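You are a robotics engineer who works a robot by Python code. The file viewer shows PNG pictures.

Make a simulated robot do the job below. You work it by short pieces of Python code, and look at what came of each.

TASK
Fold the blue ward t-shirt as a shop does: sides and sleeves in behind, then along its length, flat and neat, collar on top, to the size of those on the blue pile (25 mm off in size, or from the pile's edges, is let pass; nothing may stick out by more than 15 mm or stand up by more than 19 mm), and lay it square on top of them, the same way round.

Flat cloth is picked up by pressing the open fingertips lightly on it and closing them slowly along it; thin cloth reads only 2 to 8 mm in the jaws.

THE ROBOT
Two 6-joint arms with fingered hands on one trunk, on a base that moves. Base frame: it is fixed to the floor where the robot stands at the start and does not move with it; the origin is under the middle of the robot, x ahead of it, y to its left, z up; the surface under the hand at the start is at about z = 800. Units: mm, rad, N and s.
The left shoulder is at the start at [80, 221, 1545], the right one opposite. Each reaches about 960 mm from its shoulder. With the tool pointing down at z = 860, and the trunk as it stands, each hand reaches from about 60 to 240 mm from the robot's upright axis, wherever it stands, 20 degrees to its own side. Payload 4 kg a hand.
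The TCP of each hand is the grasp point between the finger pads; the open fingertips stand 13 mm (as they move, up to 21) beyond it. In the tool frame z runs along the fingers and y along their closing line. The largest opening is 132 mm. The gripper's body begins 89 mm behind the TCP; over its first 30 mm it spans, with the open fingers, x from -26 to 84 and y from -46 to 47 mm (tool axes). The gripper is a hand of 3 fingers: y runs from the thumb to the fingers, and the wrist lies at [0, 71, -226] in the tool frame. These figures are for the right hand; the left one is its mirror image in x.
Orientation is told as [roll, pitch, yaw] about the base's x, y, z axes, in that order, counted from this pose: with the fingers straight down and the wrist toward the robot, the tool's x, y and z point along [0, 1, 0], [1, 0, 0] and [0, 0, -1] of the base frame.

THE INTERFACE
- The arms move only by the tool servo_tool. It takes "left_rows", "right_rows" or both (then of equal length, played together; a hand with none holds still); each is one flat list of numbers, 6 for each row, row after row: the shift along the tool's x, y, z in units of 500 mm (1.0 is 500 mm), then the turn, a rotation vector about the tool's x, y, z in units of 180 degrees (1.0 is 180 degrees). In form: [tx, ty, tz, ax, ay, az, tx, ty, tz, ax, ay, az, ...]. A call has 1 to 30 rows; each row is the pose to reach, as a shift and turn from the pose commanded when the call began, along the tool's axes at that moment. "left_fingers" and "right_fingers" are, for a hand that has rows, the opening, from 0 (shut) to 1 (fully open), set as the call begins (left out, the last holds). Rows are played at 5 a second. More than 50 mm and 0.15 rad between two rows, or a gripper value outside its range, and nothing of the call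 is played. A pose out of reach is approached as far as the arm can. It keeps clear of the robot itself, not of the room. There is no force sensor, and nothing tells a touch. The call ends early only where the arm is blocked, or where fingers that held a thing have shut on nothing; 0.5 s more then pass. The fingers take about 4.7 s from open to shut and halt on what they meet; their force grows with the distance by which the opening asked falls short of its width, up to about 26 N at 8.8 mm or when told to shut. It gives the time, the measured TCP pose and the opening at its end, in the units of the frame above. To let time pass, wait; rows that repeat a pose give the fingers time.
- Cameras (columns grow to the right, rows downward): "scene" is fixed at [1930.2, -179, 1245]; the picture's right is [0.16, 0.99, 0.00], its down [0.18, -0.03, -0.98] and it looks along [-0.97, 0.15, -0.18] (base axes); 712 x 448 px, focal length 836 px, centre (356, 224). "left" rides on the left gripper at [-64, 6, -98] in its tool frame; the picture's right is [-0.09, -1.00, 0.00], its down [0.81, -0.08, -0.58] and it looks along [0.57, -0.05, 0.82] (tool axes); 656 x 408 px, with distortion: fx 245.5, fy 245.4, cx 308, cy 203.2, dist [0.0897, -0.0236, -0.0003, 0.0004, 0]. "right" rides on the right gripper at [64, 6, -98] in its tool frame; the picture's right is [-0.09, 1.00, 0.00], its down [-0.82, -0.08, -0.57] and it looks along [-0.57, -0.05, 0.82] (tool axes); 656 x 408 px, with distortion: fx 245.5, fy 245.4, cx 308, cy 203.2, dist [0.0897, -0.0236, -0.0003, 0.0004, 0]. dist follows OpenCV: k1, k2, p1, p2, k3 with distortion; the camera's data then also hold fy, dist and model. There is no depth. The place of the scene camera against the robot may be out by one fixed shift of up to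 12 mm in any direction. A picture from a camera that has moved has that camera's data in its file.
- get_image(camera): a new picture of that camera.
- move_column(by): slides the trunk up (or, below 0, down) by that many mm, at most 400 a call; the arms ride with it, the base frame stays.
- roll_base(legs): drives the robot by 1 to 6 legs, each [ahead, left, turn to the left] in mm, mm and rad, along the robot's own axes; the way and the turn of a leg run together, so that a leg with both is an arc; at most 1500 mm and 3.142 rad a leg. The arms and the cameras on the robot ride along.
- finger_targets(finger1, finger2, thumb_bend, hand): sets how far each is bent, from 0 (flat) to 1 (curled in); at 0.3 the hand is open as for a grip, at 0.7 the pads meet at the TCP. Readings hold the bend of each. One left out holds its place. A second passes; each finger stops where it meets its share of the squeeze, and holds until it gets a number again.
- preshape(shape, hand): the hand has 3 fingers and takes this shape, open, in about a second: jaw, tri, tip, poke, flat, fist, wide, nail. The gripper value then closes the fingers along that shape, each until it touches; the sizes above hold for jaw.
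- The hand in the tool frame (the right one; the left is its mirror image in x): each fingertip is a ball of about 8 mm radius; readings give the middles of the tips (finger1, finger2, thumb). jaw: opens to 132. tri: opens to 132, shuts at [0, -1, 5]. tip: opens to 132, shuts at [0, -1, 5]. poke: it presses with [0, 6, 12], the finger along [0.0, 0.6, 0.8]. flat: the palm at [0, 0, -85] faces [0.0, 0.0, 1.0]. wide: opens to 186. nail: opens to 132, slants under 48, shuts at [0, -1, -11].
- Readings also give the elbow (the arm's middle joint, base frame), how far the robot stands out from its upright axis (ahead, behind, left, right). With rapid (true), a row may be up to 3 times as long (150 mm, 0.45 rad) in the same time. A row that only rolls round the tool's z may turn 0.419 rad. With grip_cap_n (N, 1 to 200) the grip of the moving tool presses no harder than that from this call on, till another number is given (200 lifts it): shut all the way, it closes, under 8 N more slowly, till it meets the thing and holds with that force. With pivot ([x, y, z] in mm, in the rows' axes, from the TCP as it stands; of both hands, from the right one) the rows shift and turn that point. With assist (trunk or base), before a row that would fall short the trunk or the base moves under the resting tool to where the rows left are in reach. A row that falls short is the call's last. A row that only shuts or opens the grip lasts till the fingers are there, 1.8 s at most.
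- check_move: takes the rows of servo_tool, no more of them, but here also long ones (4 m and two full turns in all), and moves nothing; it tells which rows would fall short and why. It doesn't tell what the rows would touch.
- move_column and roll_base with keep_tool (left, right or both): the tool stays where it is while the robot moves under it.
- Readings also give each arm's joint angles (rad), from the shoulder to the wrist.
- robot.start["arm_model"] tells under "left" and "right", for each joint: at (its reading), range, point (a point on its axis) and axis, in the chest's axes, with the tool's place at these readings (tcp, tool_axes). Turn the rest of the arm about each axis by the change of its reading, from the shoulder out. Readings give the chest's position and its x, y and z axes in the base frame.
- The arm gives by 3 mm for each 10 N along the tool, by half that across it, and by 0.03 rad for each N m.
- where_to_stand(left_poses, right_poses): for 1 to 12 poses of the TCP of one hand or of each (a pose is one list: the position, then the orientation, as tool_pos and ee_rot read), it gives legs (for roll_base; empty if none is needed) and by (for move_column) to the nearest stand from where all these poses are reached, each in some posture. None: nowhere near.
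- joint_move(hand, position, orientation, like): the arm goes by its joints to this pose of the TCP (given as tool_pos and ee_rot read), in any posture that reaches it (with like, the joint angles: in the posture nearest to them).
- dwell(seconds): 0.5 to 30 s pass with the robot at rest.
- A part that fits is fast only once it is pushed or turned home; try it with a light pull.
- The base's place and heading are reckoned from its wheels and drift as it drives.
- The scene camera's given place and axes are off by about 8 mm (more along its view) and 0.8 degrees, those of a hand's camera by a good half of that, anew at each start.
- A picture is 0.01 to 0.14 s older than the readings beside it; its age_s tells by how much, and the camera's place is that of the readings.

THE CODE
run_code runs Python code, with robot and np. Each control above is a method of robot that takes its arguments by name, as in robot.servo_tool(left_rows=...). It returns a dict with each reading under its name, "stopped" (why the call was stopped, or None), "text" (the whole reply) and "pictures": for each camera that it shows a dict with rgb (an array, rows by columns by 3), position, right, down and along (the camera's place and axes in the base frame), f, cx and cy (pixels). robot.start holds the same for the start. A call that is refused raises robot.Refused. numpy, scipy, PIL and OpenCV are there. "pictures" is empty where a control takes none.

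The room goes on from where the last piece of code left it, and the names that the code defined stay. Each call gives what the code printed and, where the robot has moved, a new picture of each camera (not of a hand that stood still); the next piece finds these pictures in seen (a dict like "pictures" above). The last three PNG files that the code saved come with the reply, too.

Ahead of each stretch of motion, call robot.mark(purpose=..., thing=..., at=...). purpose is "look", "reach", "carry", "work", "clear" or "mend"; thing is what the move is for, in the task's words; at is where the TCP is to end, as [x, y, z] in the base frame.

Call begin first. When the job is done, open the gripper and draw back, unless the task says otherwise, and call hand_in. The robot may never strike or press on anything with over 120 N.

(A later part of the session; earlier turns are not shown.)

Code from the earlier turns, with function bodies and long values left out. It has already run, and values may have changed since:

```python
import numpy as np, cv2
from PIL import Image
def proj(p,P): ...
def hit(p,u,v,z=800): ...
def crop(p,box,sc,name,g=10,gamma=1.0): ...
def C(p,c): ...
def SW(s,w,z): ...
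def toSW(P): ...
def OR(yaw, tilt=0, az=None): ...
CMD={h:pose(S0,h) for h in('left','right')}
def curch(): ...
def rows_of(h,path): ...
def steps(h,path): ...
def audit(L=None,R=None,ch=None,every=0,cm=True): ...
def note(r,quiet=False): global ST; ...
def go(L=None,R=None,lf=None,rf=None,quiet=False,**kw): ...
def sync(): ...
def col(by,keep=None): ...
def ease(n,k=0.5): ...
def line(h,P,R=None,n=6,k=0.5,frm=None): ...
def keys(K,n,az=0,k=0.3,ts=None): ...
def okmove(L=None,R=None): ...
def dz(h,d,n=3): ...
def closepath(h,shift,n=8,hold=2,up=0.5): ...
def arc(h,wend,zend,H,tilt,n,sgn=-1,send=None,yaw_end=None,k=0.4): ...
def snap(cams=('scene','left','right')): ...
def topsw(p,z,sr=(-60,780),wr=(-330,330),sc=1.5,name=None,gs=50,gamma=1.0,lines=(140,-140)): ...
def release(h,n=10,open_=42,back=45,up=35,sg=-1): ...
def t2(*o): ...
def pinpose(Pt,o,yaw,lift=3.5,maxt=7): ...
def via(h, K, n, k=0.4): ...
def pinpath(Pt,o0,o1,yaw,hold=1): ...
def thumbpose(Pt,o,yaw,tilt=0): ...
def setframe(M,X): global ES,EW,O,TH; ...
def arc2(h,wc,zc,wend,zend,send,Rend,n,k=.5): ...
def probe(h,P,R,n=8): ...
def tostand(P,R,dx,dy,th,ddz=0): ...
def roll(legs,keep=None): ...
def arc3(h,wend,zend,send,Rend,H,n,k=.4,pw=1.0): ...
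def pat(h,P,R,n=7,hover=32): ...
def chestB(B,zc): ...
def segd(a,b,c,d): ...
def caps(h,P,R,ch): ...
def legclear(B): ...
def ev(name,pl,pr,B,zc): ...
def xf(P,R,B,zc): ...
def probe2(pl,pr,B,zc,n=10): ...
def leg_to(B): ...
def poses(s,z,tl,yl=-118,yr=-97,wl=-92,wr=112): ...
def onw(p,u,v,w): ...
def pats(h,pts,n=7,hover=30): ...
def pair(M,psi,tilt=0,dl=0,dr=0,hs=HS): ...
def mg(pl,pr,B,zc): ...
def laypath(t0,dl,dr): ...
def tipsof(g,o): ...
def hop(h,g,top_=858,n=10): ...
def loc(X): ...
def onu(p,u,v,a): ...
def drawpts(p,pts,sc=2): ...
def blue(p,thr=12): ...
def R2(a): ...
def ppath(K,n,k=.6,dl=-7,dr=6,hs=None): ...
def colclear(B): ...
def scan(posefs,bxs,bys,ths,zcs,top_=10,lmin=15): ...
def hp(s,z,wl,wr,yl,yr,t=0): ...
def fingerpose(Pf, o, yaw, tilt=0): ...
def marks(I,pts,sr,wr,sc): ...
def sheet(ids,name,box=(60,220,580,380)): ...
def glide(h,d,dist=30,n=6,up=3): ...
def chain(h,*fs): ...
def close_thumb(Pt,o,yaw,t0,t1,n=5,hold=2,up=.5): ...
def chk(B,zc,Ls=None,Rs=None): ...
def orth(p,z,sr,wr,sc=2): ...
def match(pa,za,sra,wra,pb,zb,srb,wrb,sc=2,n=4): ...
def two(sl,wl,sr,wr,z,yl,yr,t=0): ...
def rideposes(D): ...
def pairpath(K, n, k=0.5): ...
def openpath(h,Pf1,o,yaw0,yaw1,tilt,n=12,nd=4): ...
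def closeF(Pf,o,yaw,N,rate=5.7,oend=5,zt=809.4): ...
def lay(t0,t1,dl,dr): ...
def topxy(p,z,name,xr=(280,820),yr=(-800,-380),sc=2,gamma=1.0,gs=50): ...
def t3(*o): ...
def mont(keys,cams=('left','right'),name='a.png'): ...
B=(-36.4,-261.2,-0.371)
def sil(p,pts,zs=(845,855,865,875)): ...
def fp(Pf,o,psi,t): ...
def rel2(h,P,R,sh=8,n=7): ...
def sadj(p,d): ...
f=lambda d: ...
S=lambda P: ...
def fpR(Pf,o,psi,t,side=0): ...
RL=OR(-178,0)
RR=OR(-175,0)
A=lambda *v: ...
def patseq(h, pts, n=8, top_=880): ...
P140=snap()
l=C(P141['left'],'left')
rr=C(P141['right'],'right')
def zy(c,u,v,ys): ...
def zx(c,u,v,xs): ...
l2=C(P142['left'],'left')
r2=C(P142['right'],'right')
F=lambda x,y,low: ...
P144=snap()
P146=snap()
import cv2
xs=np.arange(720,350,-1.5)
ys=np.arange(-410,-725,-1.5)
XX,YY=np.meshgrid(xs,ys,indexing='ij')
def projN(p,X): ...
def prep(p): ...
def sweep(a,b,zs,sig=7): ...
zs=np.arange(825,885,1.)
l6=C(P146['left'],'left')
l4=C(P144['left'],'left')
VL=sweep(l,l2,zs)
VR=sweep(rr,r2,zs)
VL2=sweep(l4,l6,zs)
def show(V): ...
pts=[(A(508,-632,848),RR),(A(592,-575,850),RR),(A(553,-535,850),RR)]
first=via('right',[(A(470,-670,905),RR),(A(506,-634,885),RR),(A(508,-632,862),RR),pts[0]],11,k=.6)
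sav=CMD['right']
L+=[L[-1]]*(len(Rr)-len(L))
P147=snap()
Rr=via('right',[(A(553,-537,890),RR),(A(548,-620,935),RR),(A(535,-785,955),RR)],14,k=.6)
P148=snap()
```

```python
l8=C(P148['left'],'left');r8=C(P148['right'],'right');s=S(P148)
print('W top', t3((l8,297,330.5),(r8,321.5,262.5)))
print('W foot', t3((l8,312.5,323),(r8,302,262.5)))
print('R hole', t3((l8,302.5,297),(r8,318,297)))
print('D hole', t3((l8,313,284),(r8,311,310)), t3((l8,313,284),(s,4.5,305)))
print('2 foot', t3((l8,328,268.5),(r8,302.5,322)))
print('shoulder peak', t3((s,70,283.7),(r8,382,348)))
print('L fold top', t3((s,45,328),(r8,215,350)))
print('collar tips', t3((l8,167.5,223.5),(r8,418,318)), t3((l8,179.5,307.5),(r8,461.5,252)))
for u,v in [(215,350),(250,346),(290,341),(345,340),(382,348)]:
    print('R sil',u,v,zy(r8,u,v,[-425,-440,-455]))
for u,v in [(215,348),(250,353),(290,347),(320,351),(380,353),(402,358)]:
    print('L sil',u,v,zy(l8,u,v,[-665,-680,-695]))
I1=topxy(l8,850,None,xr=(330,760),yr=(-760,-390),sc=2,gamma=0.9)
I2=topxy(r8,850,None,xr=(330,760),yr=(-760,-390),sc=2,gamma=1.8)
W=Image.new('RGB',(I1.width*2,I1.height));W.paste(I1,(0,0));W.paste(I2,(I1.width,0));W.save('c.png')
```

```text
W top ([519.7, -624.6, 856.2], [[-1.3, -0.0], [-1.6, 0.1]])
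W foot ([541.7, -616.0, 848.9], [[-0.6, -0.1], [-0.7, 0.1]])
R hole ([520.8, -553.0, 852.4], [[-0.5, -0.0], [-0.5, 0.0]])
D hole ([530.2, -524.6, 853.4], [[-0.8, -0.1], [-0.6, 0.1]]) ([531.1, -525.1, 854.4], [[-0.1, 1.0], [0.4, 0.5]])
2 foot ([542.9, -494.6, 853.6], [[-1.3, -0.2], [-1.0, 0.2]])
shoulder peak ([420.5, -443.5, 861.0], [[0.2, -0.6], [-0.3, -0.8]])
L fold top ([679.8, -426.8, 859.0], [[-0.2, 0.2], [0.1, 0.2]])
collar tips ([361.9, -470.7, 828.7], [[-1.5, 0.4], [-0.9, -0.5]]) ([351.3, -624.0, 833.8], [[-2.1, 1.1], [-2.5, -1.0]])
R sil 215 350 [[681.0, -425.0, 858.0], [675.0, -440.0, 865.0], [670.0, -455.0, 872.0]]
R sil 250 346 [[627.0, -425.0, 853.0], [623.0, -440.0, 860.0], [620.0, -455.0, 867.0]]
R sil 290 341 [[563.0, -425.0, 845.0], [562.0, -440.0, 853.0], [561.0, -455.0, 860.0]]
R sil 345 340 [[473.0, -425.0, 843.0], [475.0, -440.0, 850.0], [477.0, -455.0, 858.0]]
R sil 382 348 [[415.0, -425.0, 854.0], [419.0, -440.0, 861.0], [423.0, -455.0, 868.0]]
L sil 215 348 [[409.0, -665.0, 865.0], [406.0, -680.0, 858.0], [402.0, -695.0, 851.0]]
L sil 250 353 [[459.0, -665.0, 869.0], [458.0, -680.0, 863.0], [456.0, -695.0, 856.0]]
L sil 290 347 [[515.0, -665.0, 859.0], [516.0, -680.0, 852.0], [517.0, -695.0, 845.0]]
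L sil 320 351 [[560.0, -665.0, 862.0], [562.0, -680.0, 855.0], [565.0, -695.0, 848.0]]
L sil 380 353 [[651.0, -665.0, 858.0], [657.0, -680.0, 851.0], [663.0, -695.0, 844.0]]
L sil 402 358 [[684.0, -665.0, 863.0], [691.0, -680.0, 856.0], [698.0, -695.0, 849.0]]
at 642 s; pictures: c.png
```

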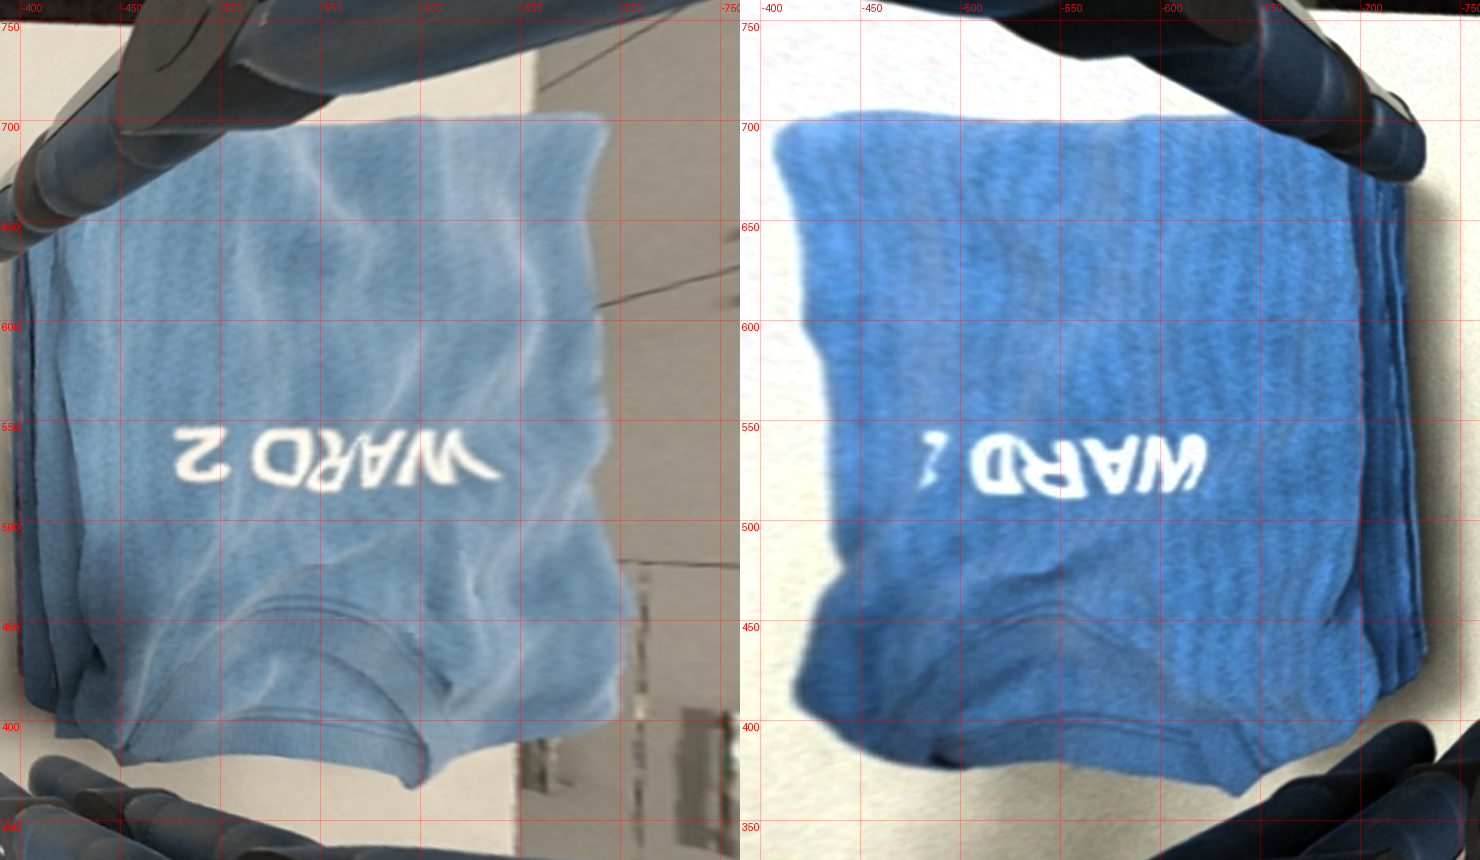

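```python
FR=lambda x,y,low: fp((x,y,low+8),132,-175,13)
def TH(x,y,low,psi,t=2):
    R=OR(psi,t,psi);return (A(x,y,low+8)-R@A(0,-74.8,4.2),R)
L=chain('left',
  lambda: via('left',[F(421,-436,890),F(420,-444,860),F(420,-443,838),F(420,-443,823.5)],11,k=.7),
  lambda: [CMD['left']]*3,
  lambda: via('left',[F(420,-443,862),(A(550,-438,900),OR(-178,5,2)),TH(682,-435,872,-178),TH(683,-435,845,-178),TH(683,-435,825,-178)],13,k=.8),
  lambda: [CMD['left']]*3)
Rr=chain('right',
  lambda: via('right',[FR(459,-690,890),FR(458,-682,860),FR(458,-683,840),FR(458,-683,828)],11,k=.7),
  lambda: [CMD['right']]*3,
  lambda: via('right',[FR(458,-683,864),(A(575,-684,902),OR(-175,5,5)),TH(691,-683,872,-175),TH(692,-683,846,-175),TH(692,-683,827,-175)],13,k=.8),
  lambda: [CMD['right']]*3)
for a,b in zip(L,Rr):
    f=lambda q:((q[0]+q[1]@A(0,74,5))-A(0,0,8)).round(0).tolist()+[round((q[0]+q[1]@A(0,-75,4))[2]-8)]
    print(f(a),f(b),round(mg(a,b,B,1373)[2]))
print(okmove(L,Rr))
```

```text
[425.0, -353.0, 931.0, 934] [461.0, -781.0, 941.0, 944] 243
[424.0, -369.0, 928.0, 935] [460.0, -764.0, 937.0, 945] 220
[423.0, -388.0, 922.0, 935] [460.0, -745.0, 932.0, 944] 193
[422.0, -407.0, 915.0, 934] [459.0, -725.0, 923.0, 941] 165
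[421.0, -423.0, 905.0, 931] [459.0, -708.0, 911.0, 936] 138
[421.0, -434.0, 893.0, 926] [459.0, -695.0, 898.0, 929] 117
[420.0, -441.0, 878.0, 912] [459.0, -687.0, 884.0, 918] 104
[420.0, -444.0, 858.0, 893] [458.0, -682.0, 864.0, 898] 98
[420.0, -443.0, 843.0, 877] [458.0, -683.0, 848.0, 882] 98
[420.0, -443.0, 831.0, 865] [458.0, -683.0, 836.0, 870] 98
[420.0, -443.0, 824.0, 858] [458.0, -683.0, 828.0, 863] 98
[420.0, -443.0, 824.0, 858] [458.0, -683.0, 828.0, 863] 98
[420.0, -443.0, 824.0, 858] [458.0, -683.0, 828.0, 863] 98
[420.0, -443.0, 824.0, 858] [458.0, -683.0, 828.0, 863] 98
[420.0, -443.0, 832.0, 866] [458.0, -683.0, 835.0, 869] 98
[420.0, -443.0, 845.0, 880] [458.0, -683.0, 847.0, 881] 99
[420.0, -443.0, 859.0, 894] [458.0, -683.0, 859.0, 894] 100
[423.0, -443.0, 867.0, 897] [459.0, -683.0, 867.0, 899] 102
[442.0, -442.0, 874.0, 898] [473.0, -686.0, 875.0, 899] 108
[469.0, -441.0, 879.0, 896] [496.0, -689.0, 881.0, 898] 114
[494.0, -440.0, 882.0, 891] [515.0, -692.0, 884.0, 892] 118
[519.0, -440.0, 881.0, 883] [536.0, -695.0, 881.0, 882] 120
[533.0, -440.0, 877.0, 874] [543.0, -696.0, 874.0, 870] 120
[534.0, -440.0, 863.0, 858] [544.0, -696.0, 859.0, 855] 120
[534.0, -440.0, 846.0, 842] [544.0, -696.0, 846.0, 841] 120
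[534.0, -440.0, 835.0, 831] [544.0, -696.0, 836.0, 832] 120
[534.0, -440.0, 829.0, 825] [544.0, -696.0, 831.0, 827] 120
[534.0, -440.0, 829.0, 825] [544.0, -696.0, 831.0, 827] 120
[534.0, -440.0, 829.0, 825] [544.0, -696.0, 831.0, 827] 120
[534.0, -440.0, 829.0, 825] [544.0, -696.0, 831.0, 827] 120
True
at 642 s; pictures: scene
```

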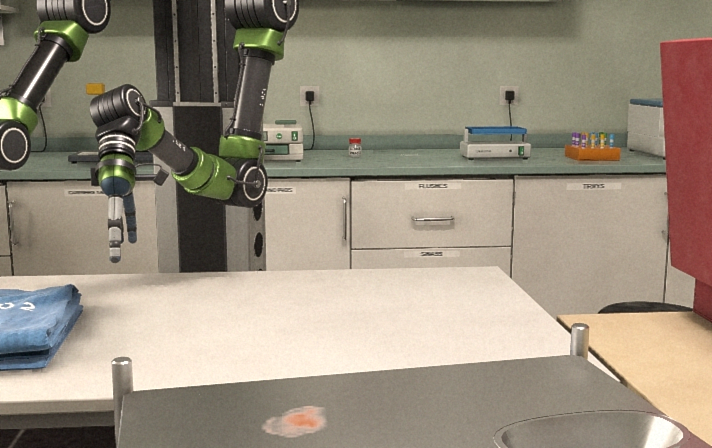

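```python
robot.mark(purpose='work',thing='blue ward t-shirt: press shoulders and fold corners flat',at=[float(v) for v in L[-1][0]])
r=go(L,Rr)
P149=snap()
crop(P149['scene'],(0,240,140,380),7,'s149.png',g=10)
```

```text
t 648.2 stopped None chest [-33.6, -263.1, 1371.9] base [-36.4, -261.2, -0.371]
  left [ 609.2 -437.4  839.8] err [ 0.8  0.2 -0. ] [ 0.002 -0.004 -0.005] w 132.0 tips [[75.3, 5.3], [74.0, 5.1], [-74.5, 3.8]] low [828.9 829.  825.7]
  right [ 618.2 -689.4  842.5] err [0.5 0.1 0.7] [-0.002 -0.004  0.005] w 132.0 tips [[74.0, 4.0], [73.6, 4.7], [-75.4, 4.6]] low [832.8 832.1 827.6]
at 648 s; pictures: scene, right, left, s149.png
```

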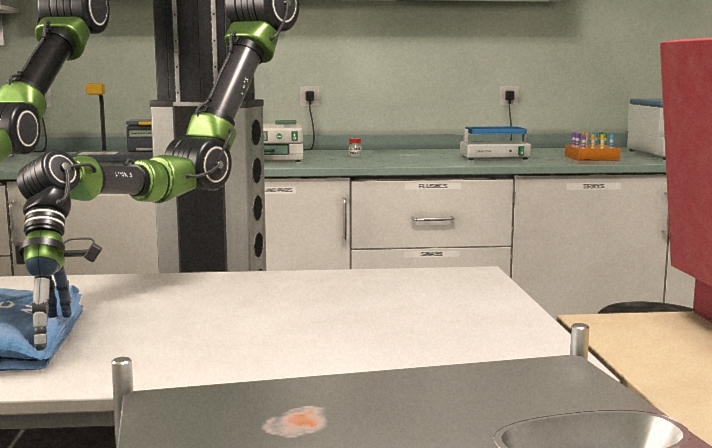

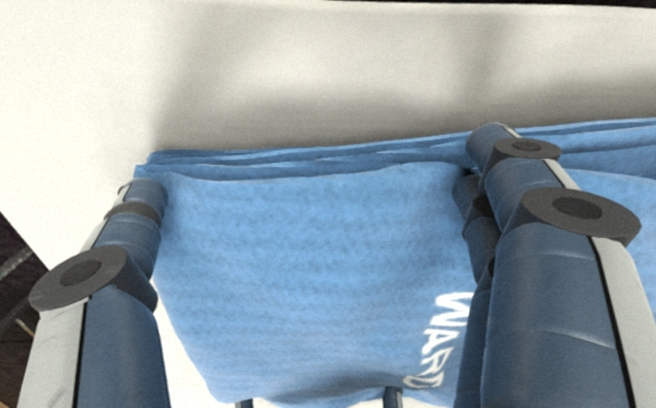

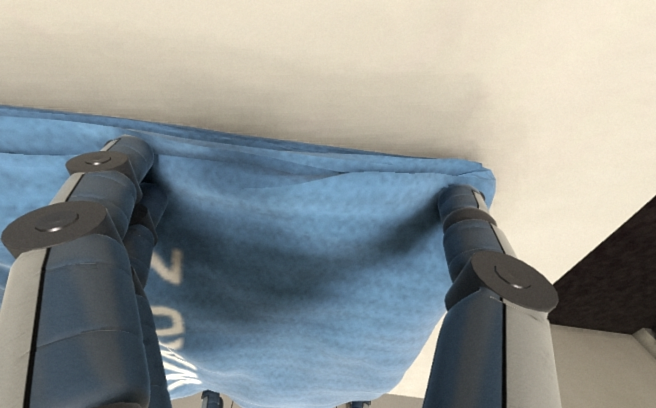

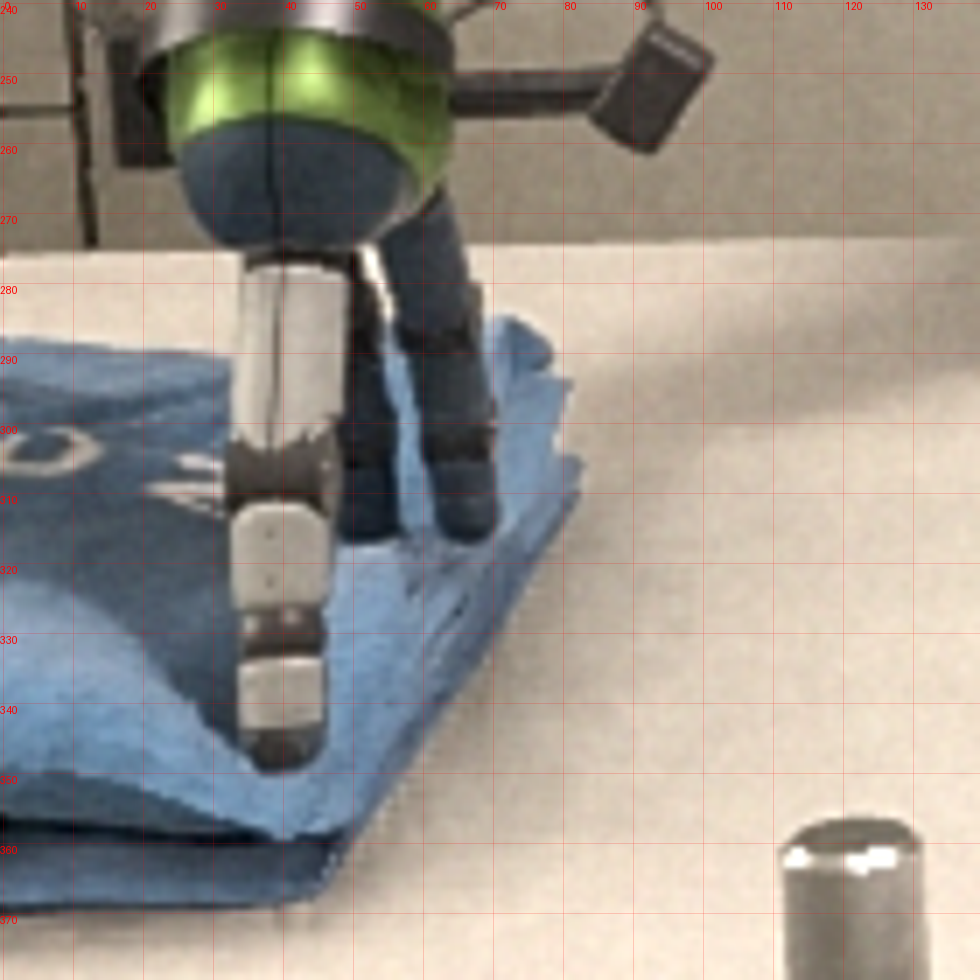

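```python
pL,QL=CMD['left'];pR,QR=CMD['right']
L=via('left',[(pL+A(0,0,45),QL),(A(580,-400,925),RL),(A(540,-335,955),RL)],12,k=.7)
Rr=via('right',[(pR+A(0,0,45),QR),(A(590,-730,928),RR),(A(550,-790,962),RR)],12,k=.7)
if okmove(L,Rr):
    robot.mark(purpose='clear',thing='blue ward t-shirt on the pile',at=[540,-335,955])
    r=go(L,Rr)
P150=snap()
crop(P150['scene'],(0,240,140,380),7,'s150.png',g=10)
crop(P150['left'],(140,165,450,365),4,'l150.png',g=10,gamma=0.85)
crop(P150['right'],(160,160,470,370),4,'r150.png',g=10,gamma=1.6)
```

```text
t 651.3 stopped None chest [-33.6, -263.4, 1371.9] base [-36.4, -261.2, -0.371]
  left [ 541.  -334.5  953.5] err [ 1.   0.5 -1.5] [ 0.002  0.    -0.005] w 131.6 tips [[75.3, 5.3], [74.0, 5.1], [-74.5, 3.8]] low [940.2 940.4 941.7]
  right [ 550.5 -790.3  961.6] err [ 0.5 -0.3 -0.4] [0.002 0.    0.005] w 132.0 tips [[74.0, 4.0], [75.1, 4.7], [-75.4, 4.6]] low [949.6 948.9 949. ]
at 651 s; pictures: scene, right, left, s150.png, l150.png, r150.png
```

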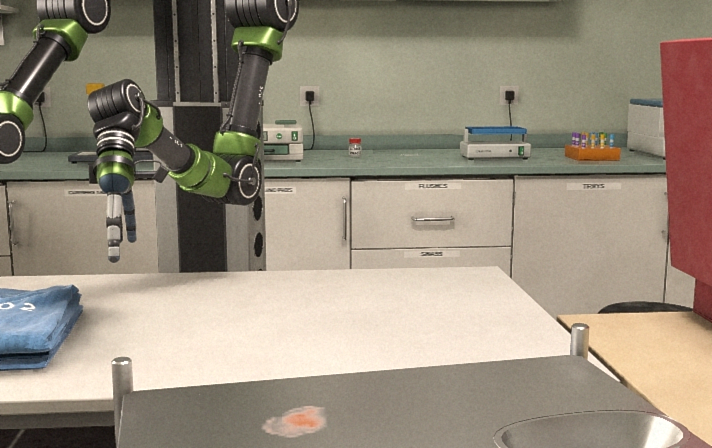

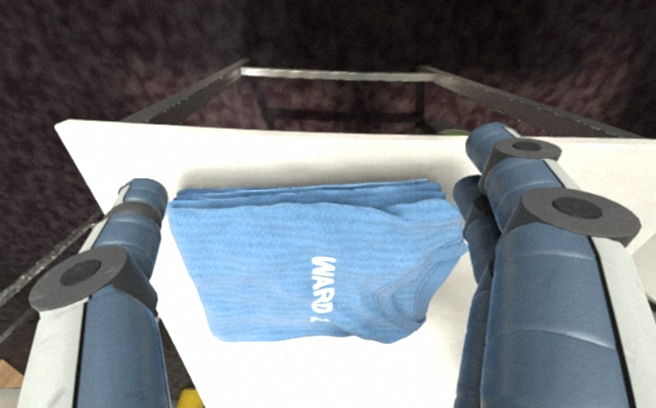

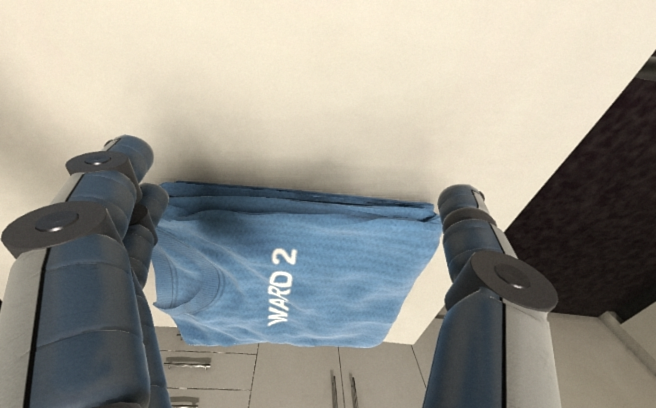

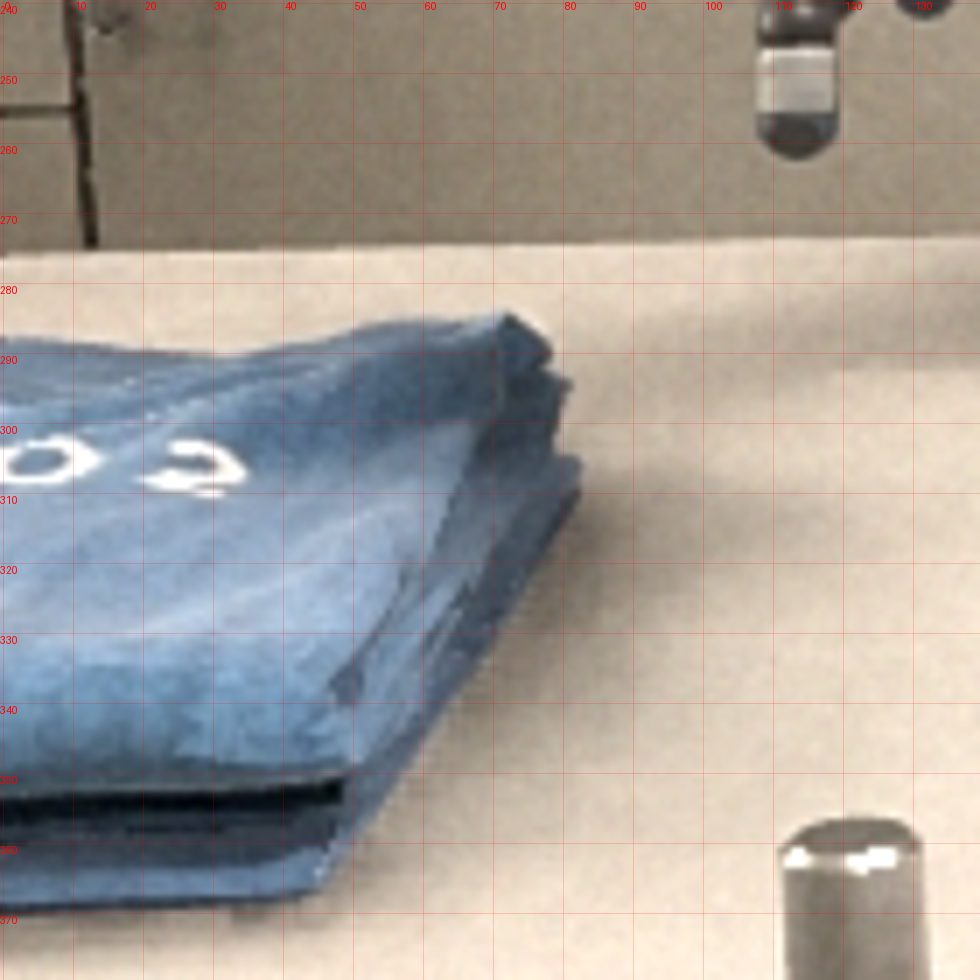

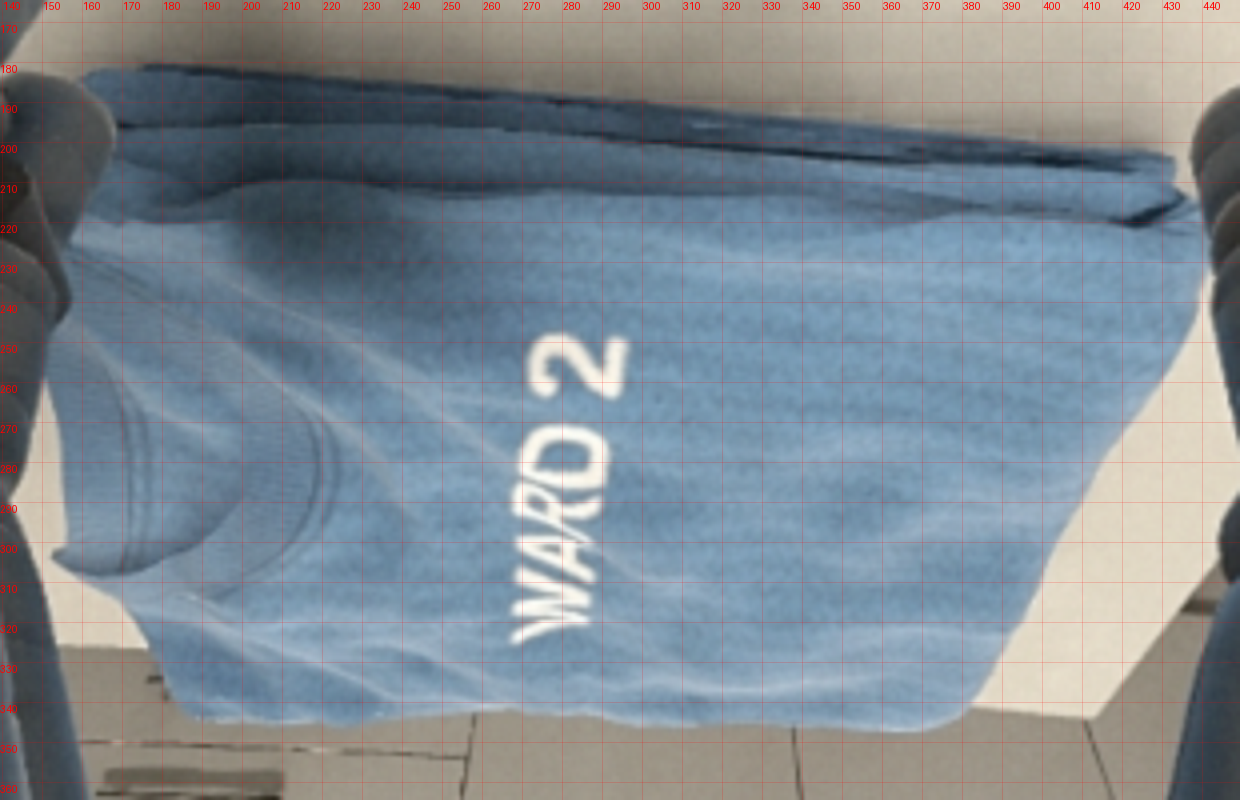

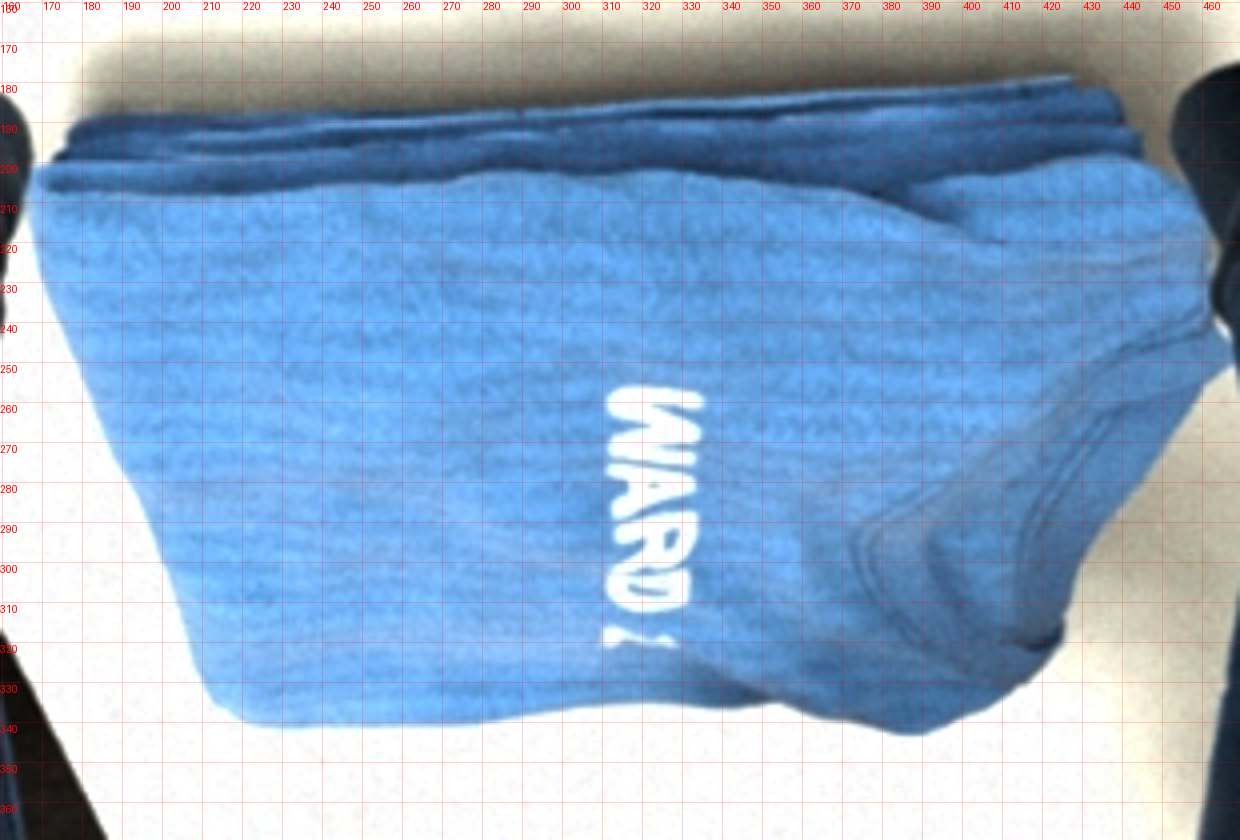

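```python
l9=C(P150['left'],'left');r9=C(P150['right'],'right');s=S(P150)
print('W top', t3((l9,268,324),(r9,334,260)))
print('D hole', t3((l9,280,279),(r9,321.5,307.5)))
print('2 foot', t3((l9,293.5,262),(r9,312,320)))
print('shoulder peak', t3((s,71.5,284.5),(r9,387,343)))
for u,v in [(225,341),(250,341),(280,340),(320,335),(387,343)]:
    print('R sil',u,v,zy(r9,u,v,[-425,-440,-455]))
for u,v in [(190,344),(222,346),(265,342),(310,346),(368,347)]:
    print('L sil',u,v,zy(l9,u,v,[-665,-680,-695]))
print('R fold corner mine',hit(r9,167,202,832).round(0),'pile',hit(r9,178,189,806).round(0))
print('L fold corner mine',hit(l9,436,214,835).round(0),'pile',hit(l9,433,204,806).round(0))
a=robot.start['pictures']['scene']['rgb'];b=P150['scene']['rgb']
Image.fromarray(np.vstack([a,b])).save('cmp.png')
I1=topxy(l9,850,None,xr=(330,760),yr=(-760,-390),sc=2,gamma=0.9)
I2=topxy(r9,850,None,xr=(330,760),yr=(-760,-390),sc=2,gamma=1.8)
W=Image.new('RGB',(I1.width*2,I1.height));W.paste(I1,(0,0));W.paste(I2,(I1.width,0));W.save('c.png')
W=Image.new('RGB',(1400,700));W.paste(crop(a,(0,275,100,375),7,'t.png',g=10),(0,0));W.paste(crop(b,(0,275,100,375),7,'t.png',g=10),(700,0));W.save('t.png')
```

```text
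W top ([519.6, -624.4, 855.8], [[-1.3, 0.1], [-1.5, -0.1]])
D hole ([531.1, -524.7, 855.0], [[-1.0, 0.0], [-0.9, -0.0]])
2 foot ([544.6, -492.5, 854.9], [[-1.2, -0.1], [-1.0, 0.0]])
shoulder peak ([424.4, -440.4, 859.9], [[0.0, -0.3], [-0.2, -0.4]])
R sil 225 341 [[686.0, -425.0, 850.0], [681.0, -440.0, 858.0], [677.0, -455.0, 865.0]]
R sil 250 341 [[645.0, -425.0, 851.0], [642.0, -440.0, 858.0], [638.0, -455.0, 866.0]]
R sil 280 340 [[596.0, -425.0, 850.0], [594.0, -440.0, 857.0], [593.0, -455.0, 865.0]]
R sil 320 335 [[529.0, -425.0, 842.0], [530.0, -440.0, 850.0], [530.0, -455.0, 857.0]]
R sil 387 343 [[420.0, -425.0, 853.0], [424.0, -440.0, 860.0], [429.0, -455.0, 867.0]]
L sil 190 344 [[413.0, -665.0, 867.0], [409.0, -680.0, 860.0], [404.0, -695.0, 853.0]]
L sil 222 346 [[458.0, -665.0, 868.0], [455.0, -680.0, 861.0], [452.0, -695.0, 854.0]]
L sil 265 342 [[519.0, -665.0, 860.0], [518.0, -680.0, 853.0], [518.0, -695.0, 846.0]]
L sil 310 346 [[587.0, -665.0, 862.0], [589.0, -680.0, 855.0], [591.0, -695.0, 848.0]]
L sil 368 347 [[678.0, -665.0, 858.0], [684.0, -680.0, 850.0], [689.0, -695.0, 843.0]]
R fold corner mine [ 705. -693.  832.] pile [ 704. -694.  806.]
L fold corner mine [ 694. -419.  835.] pile [ 706. -424.  806.]
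at 651 s; pictures: cmp.png, c.png, t.png
```

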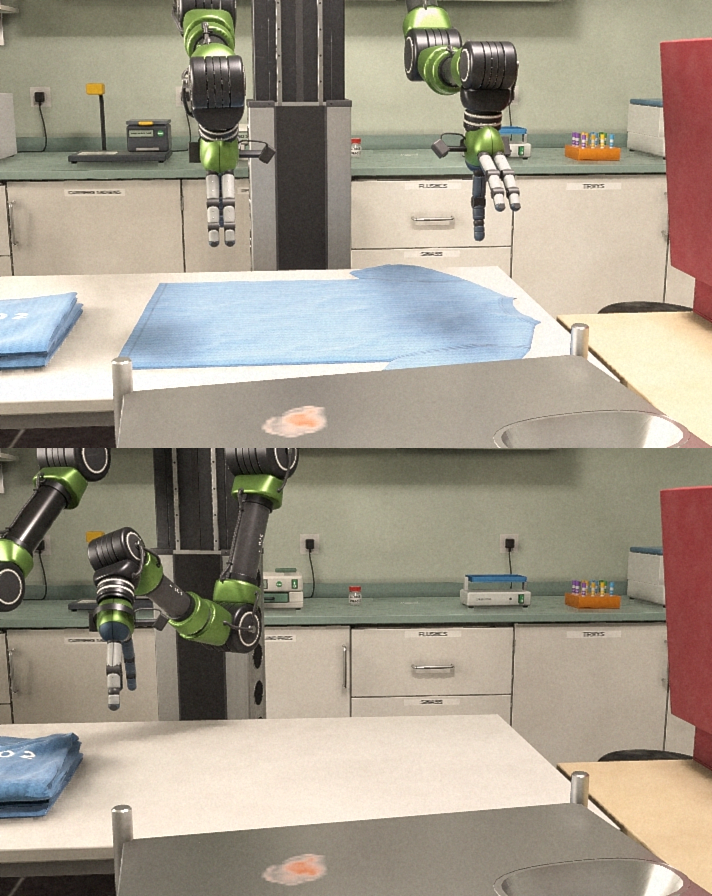

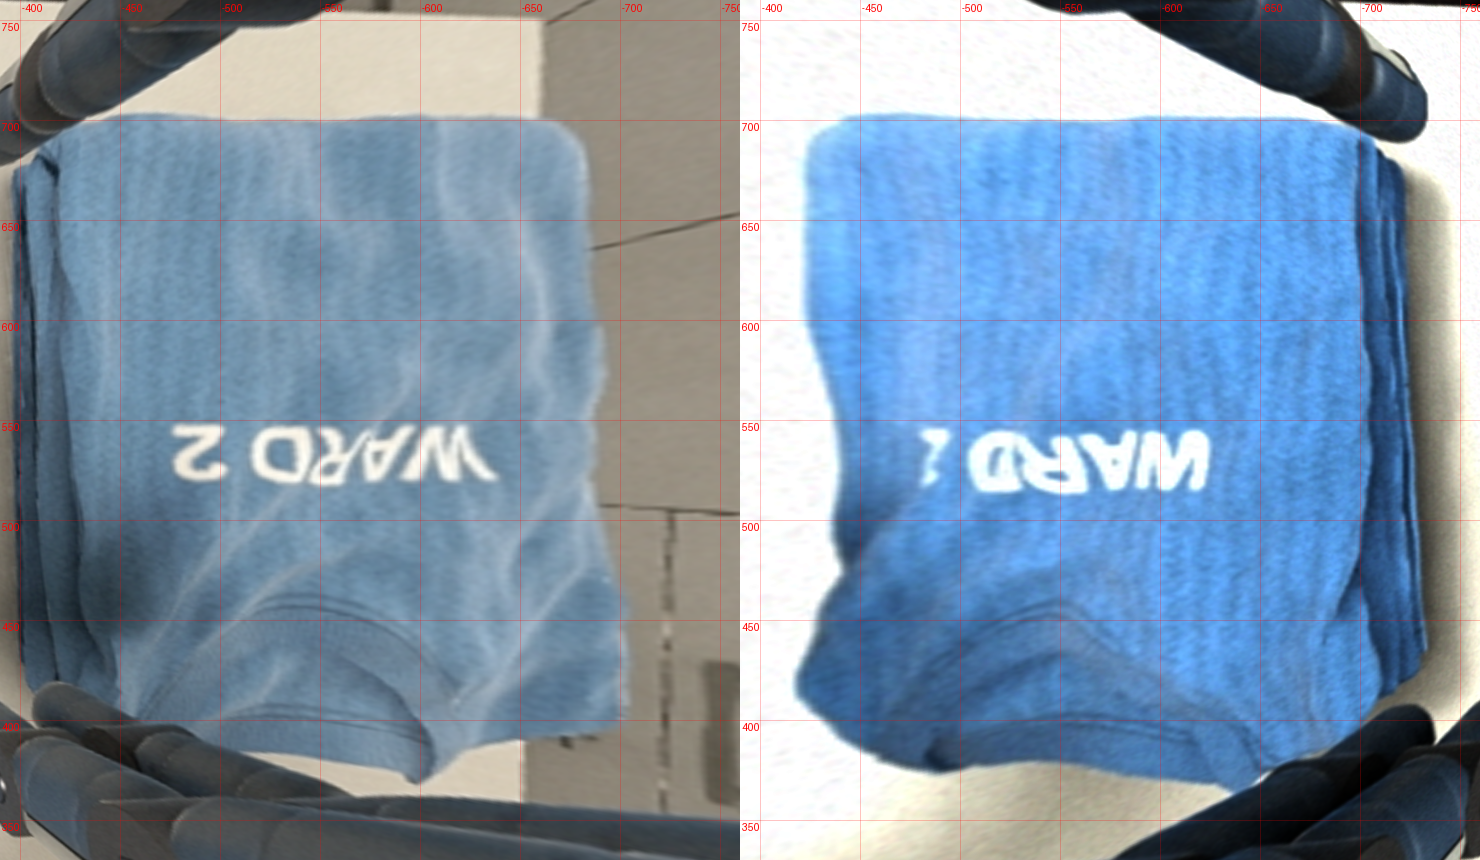

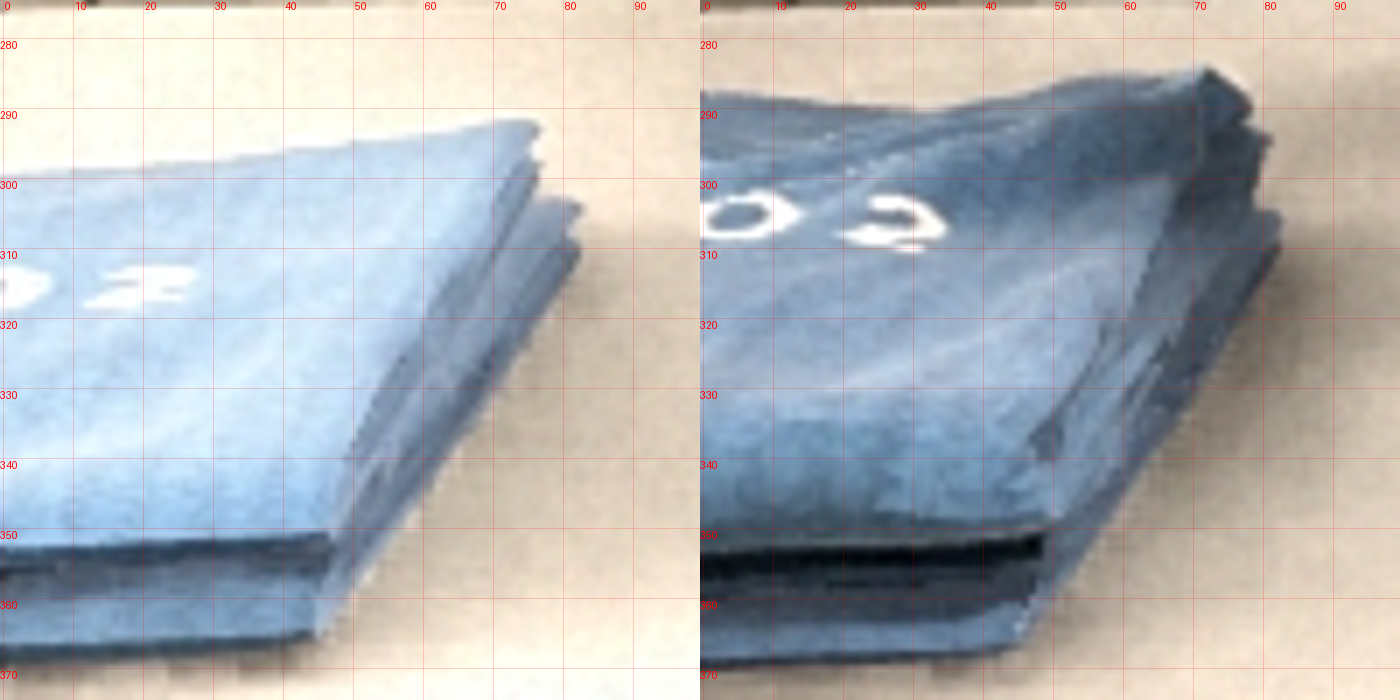

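Request:
hand_in()

```text
Handed in.
```

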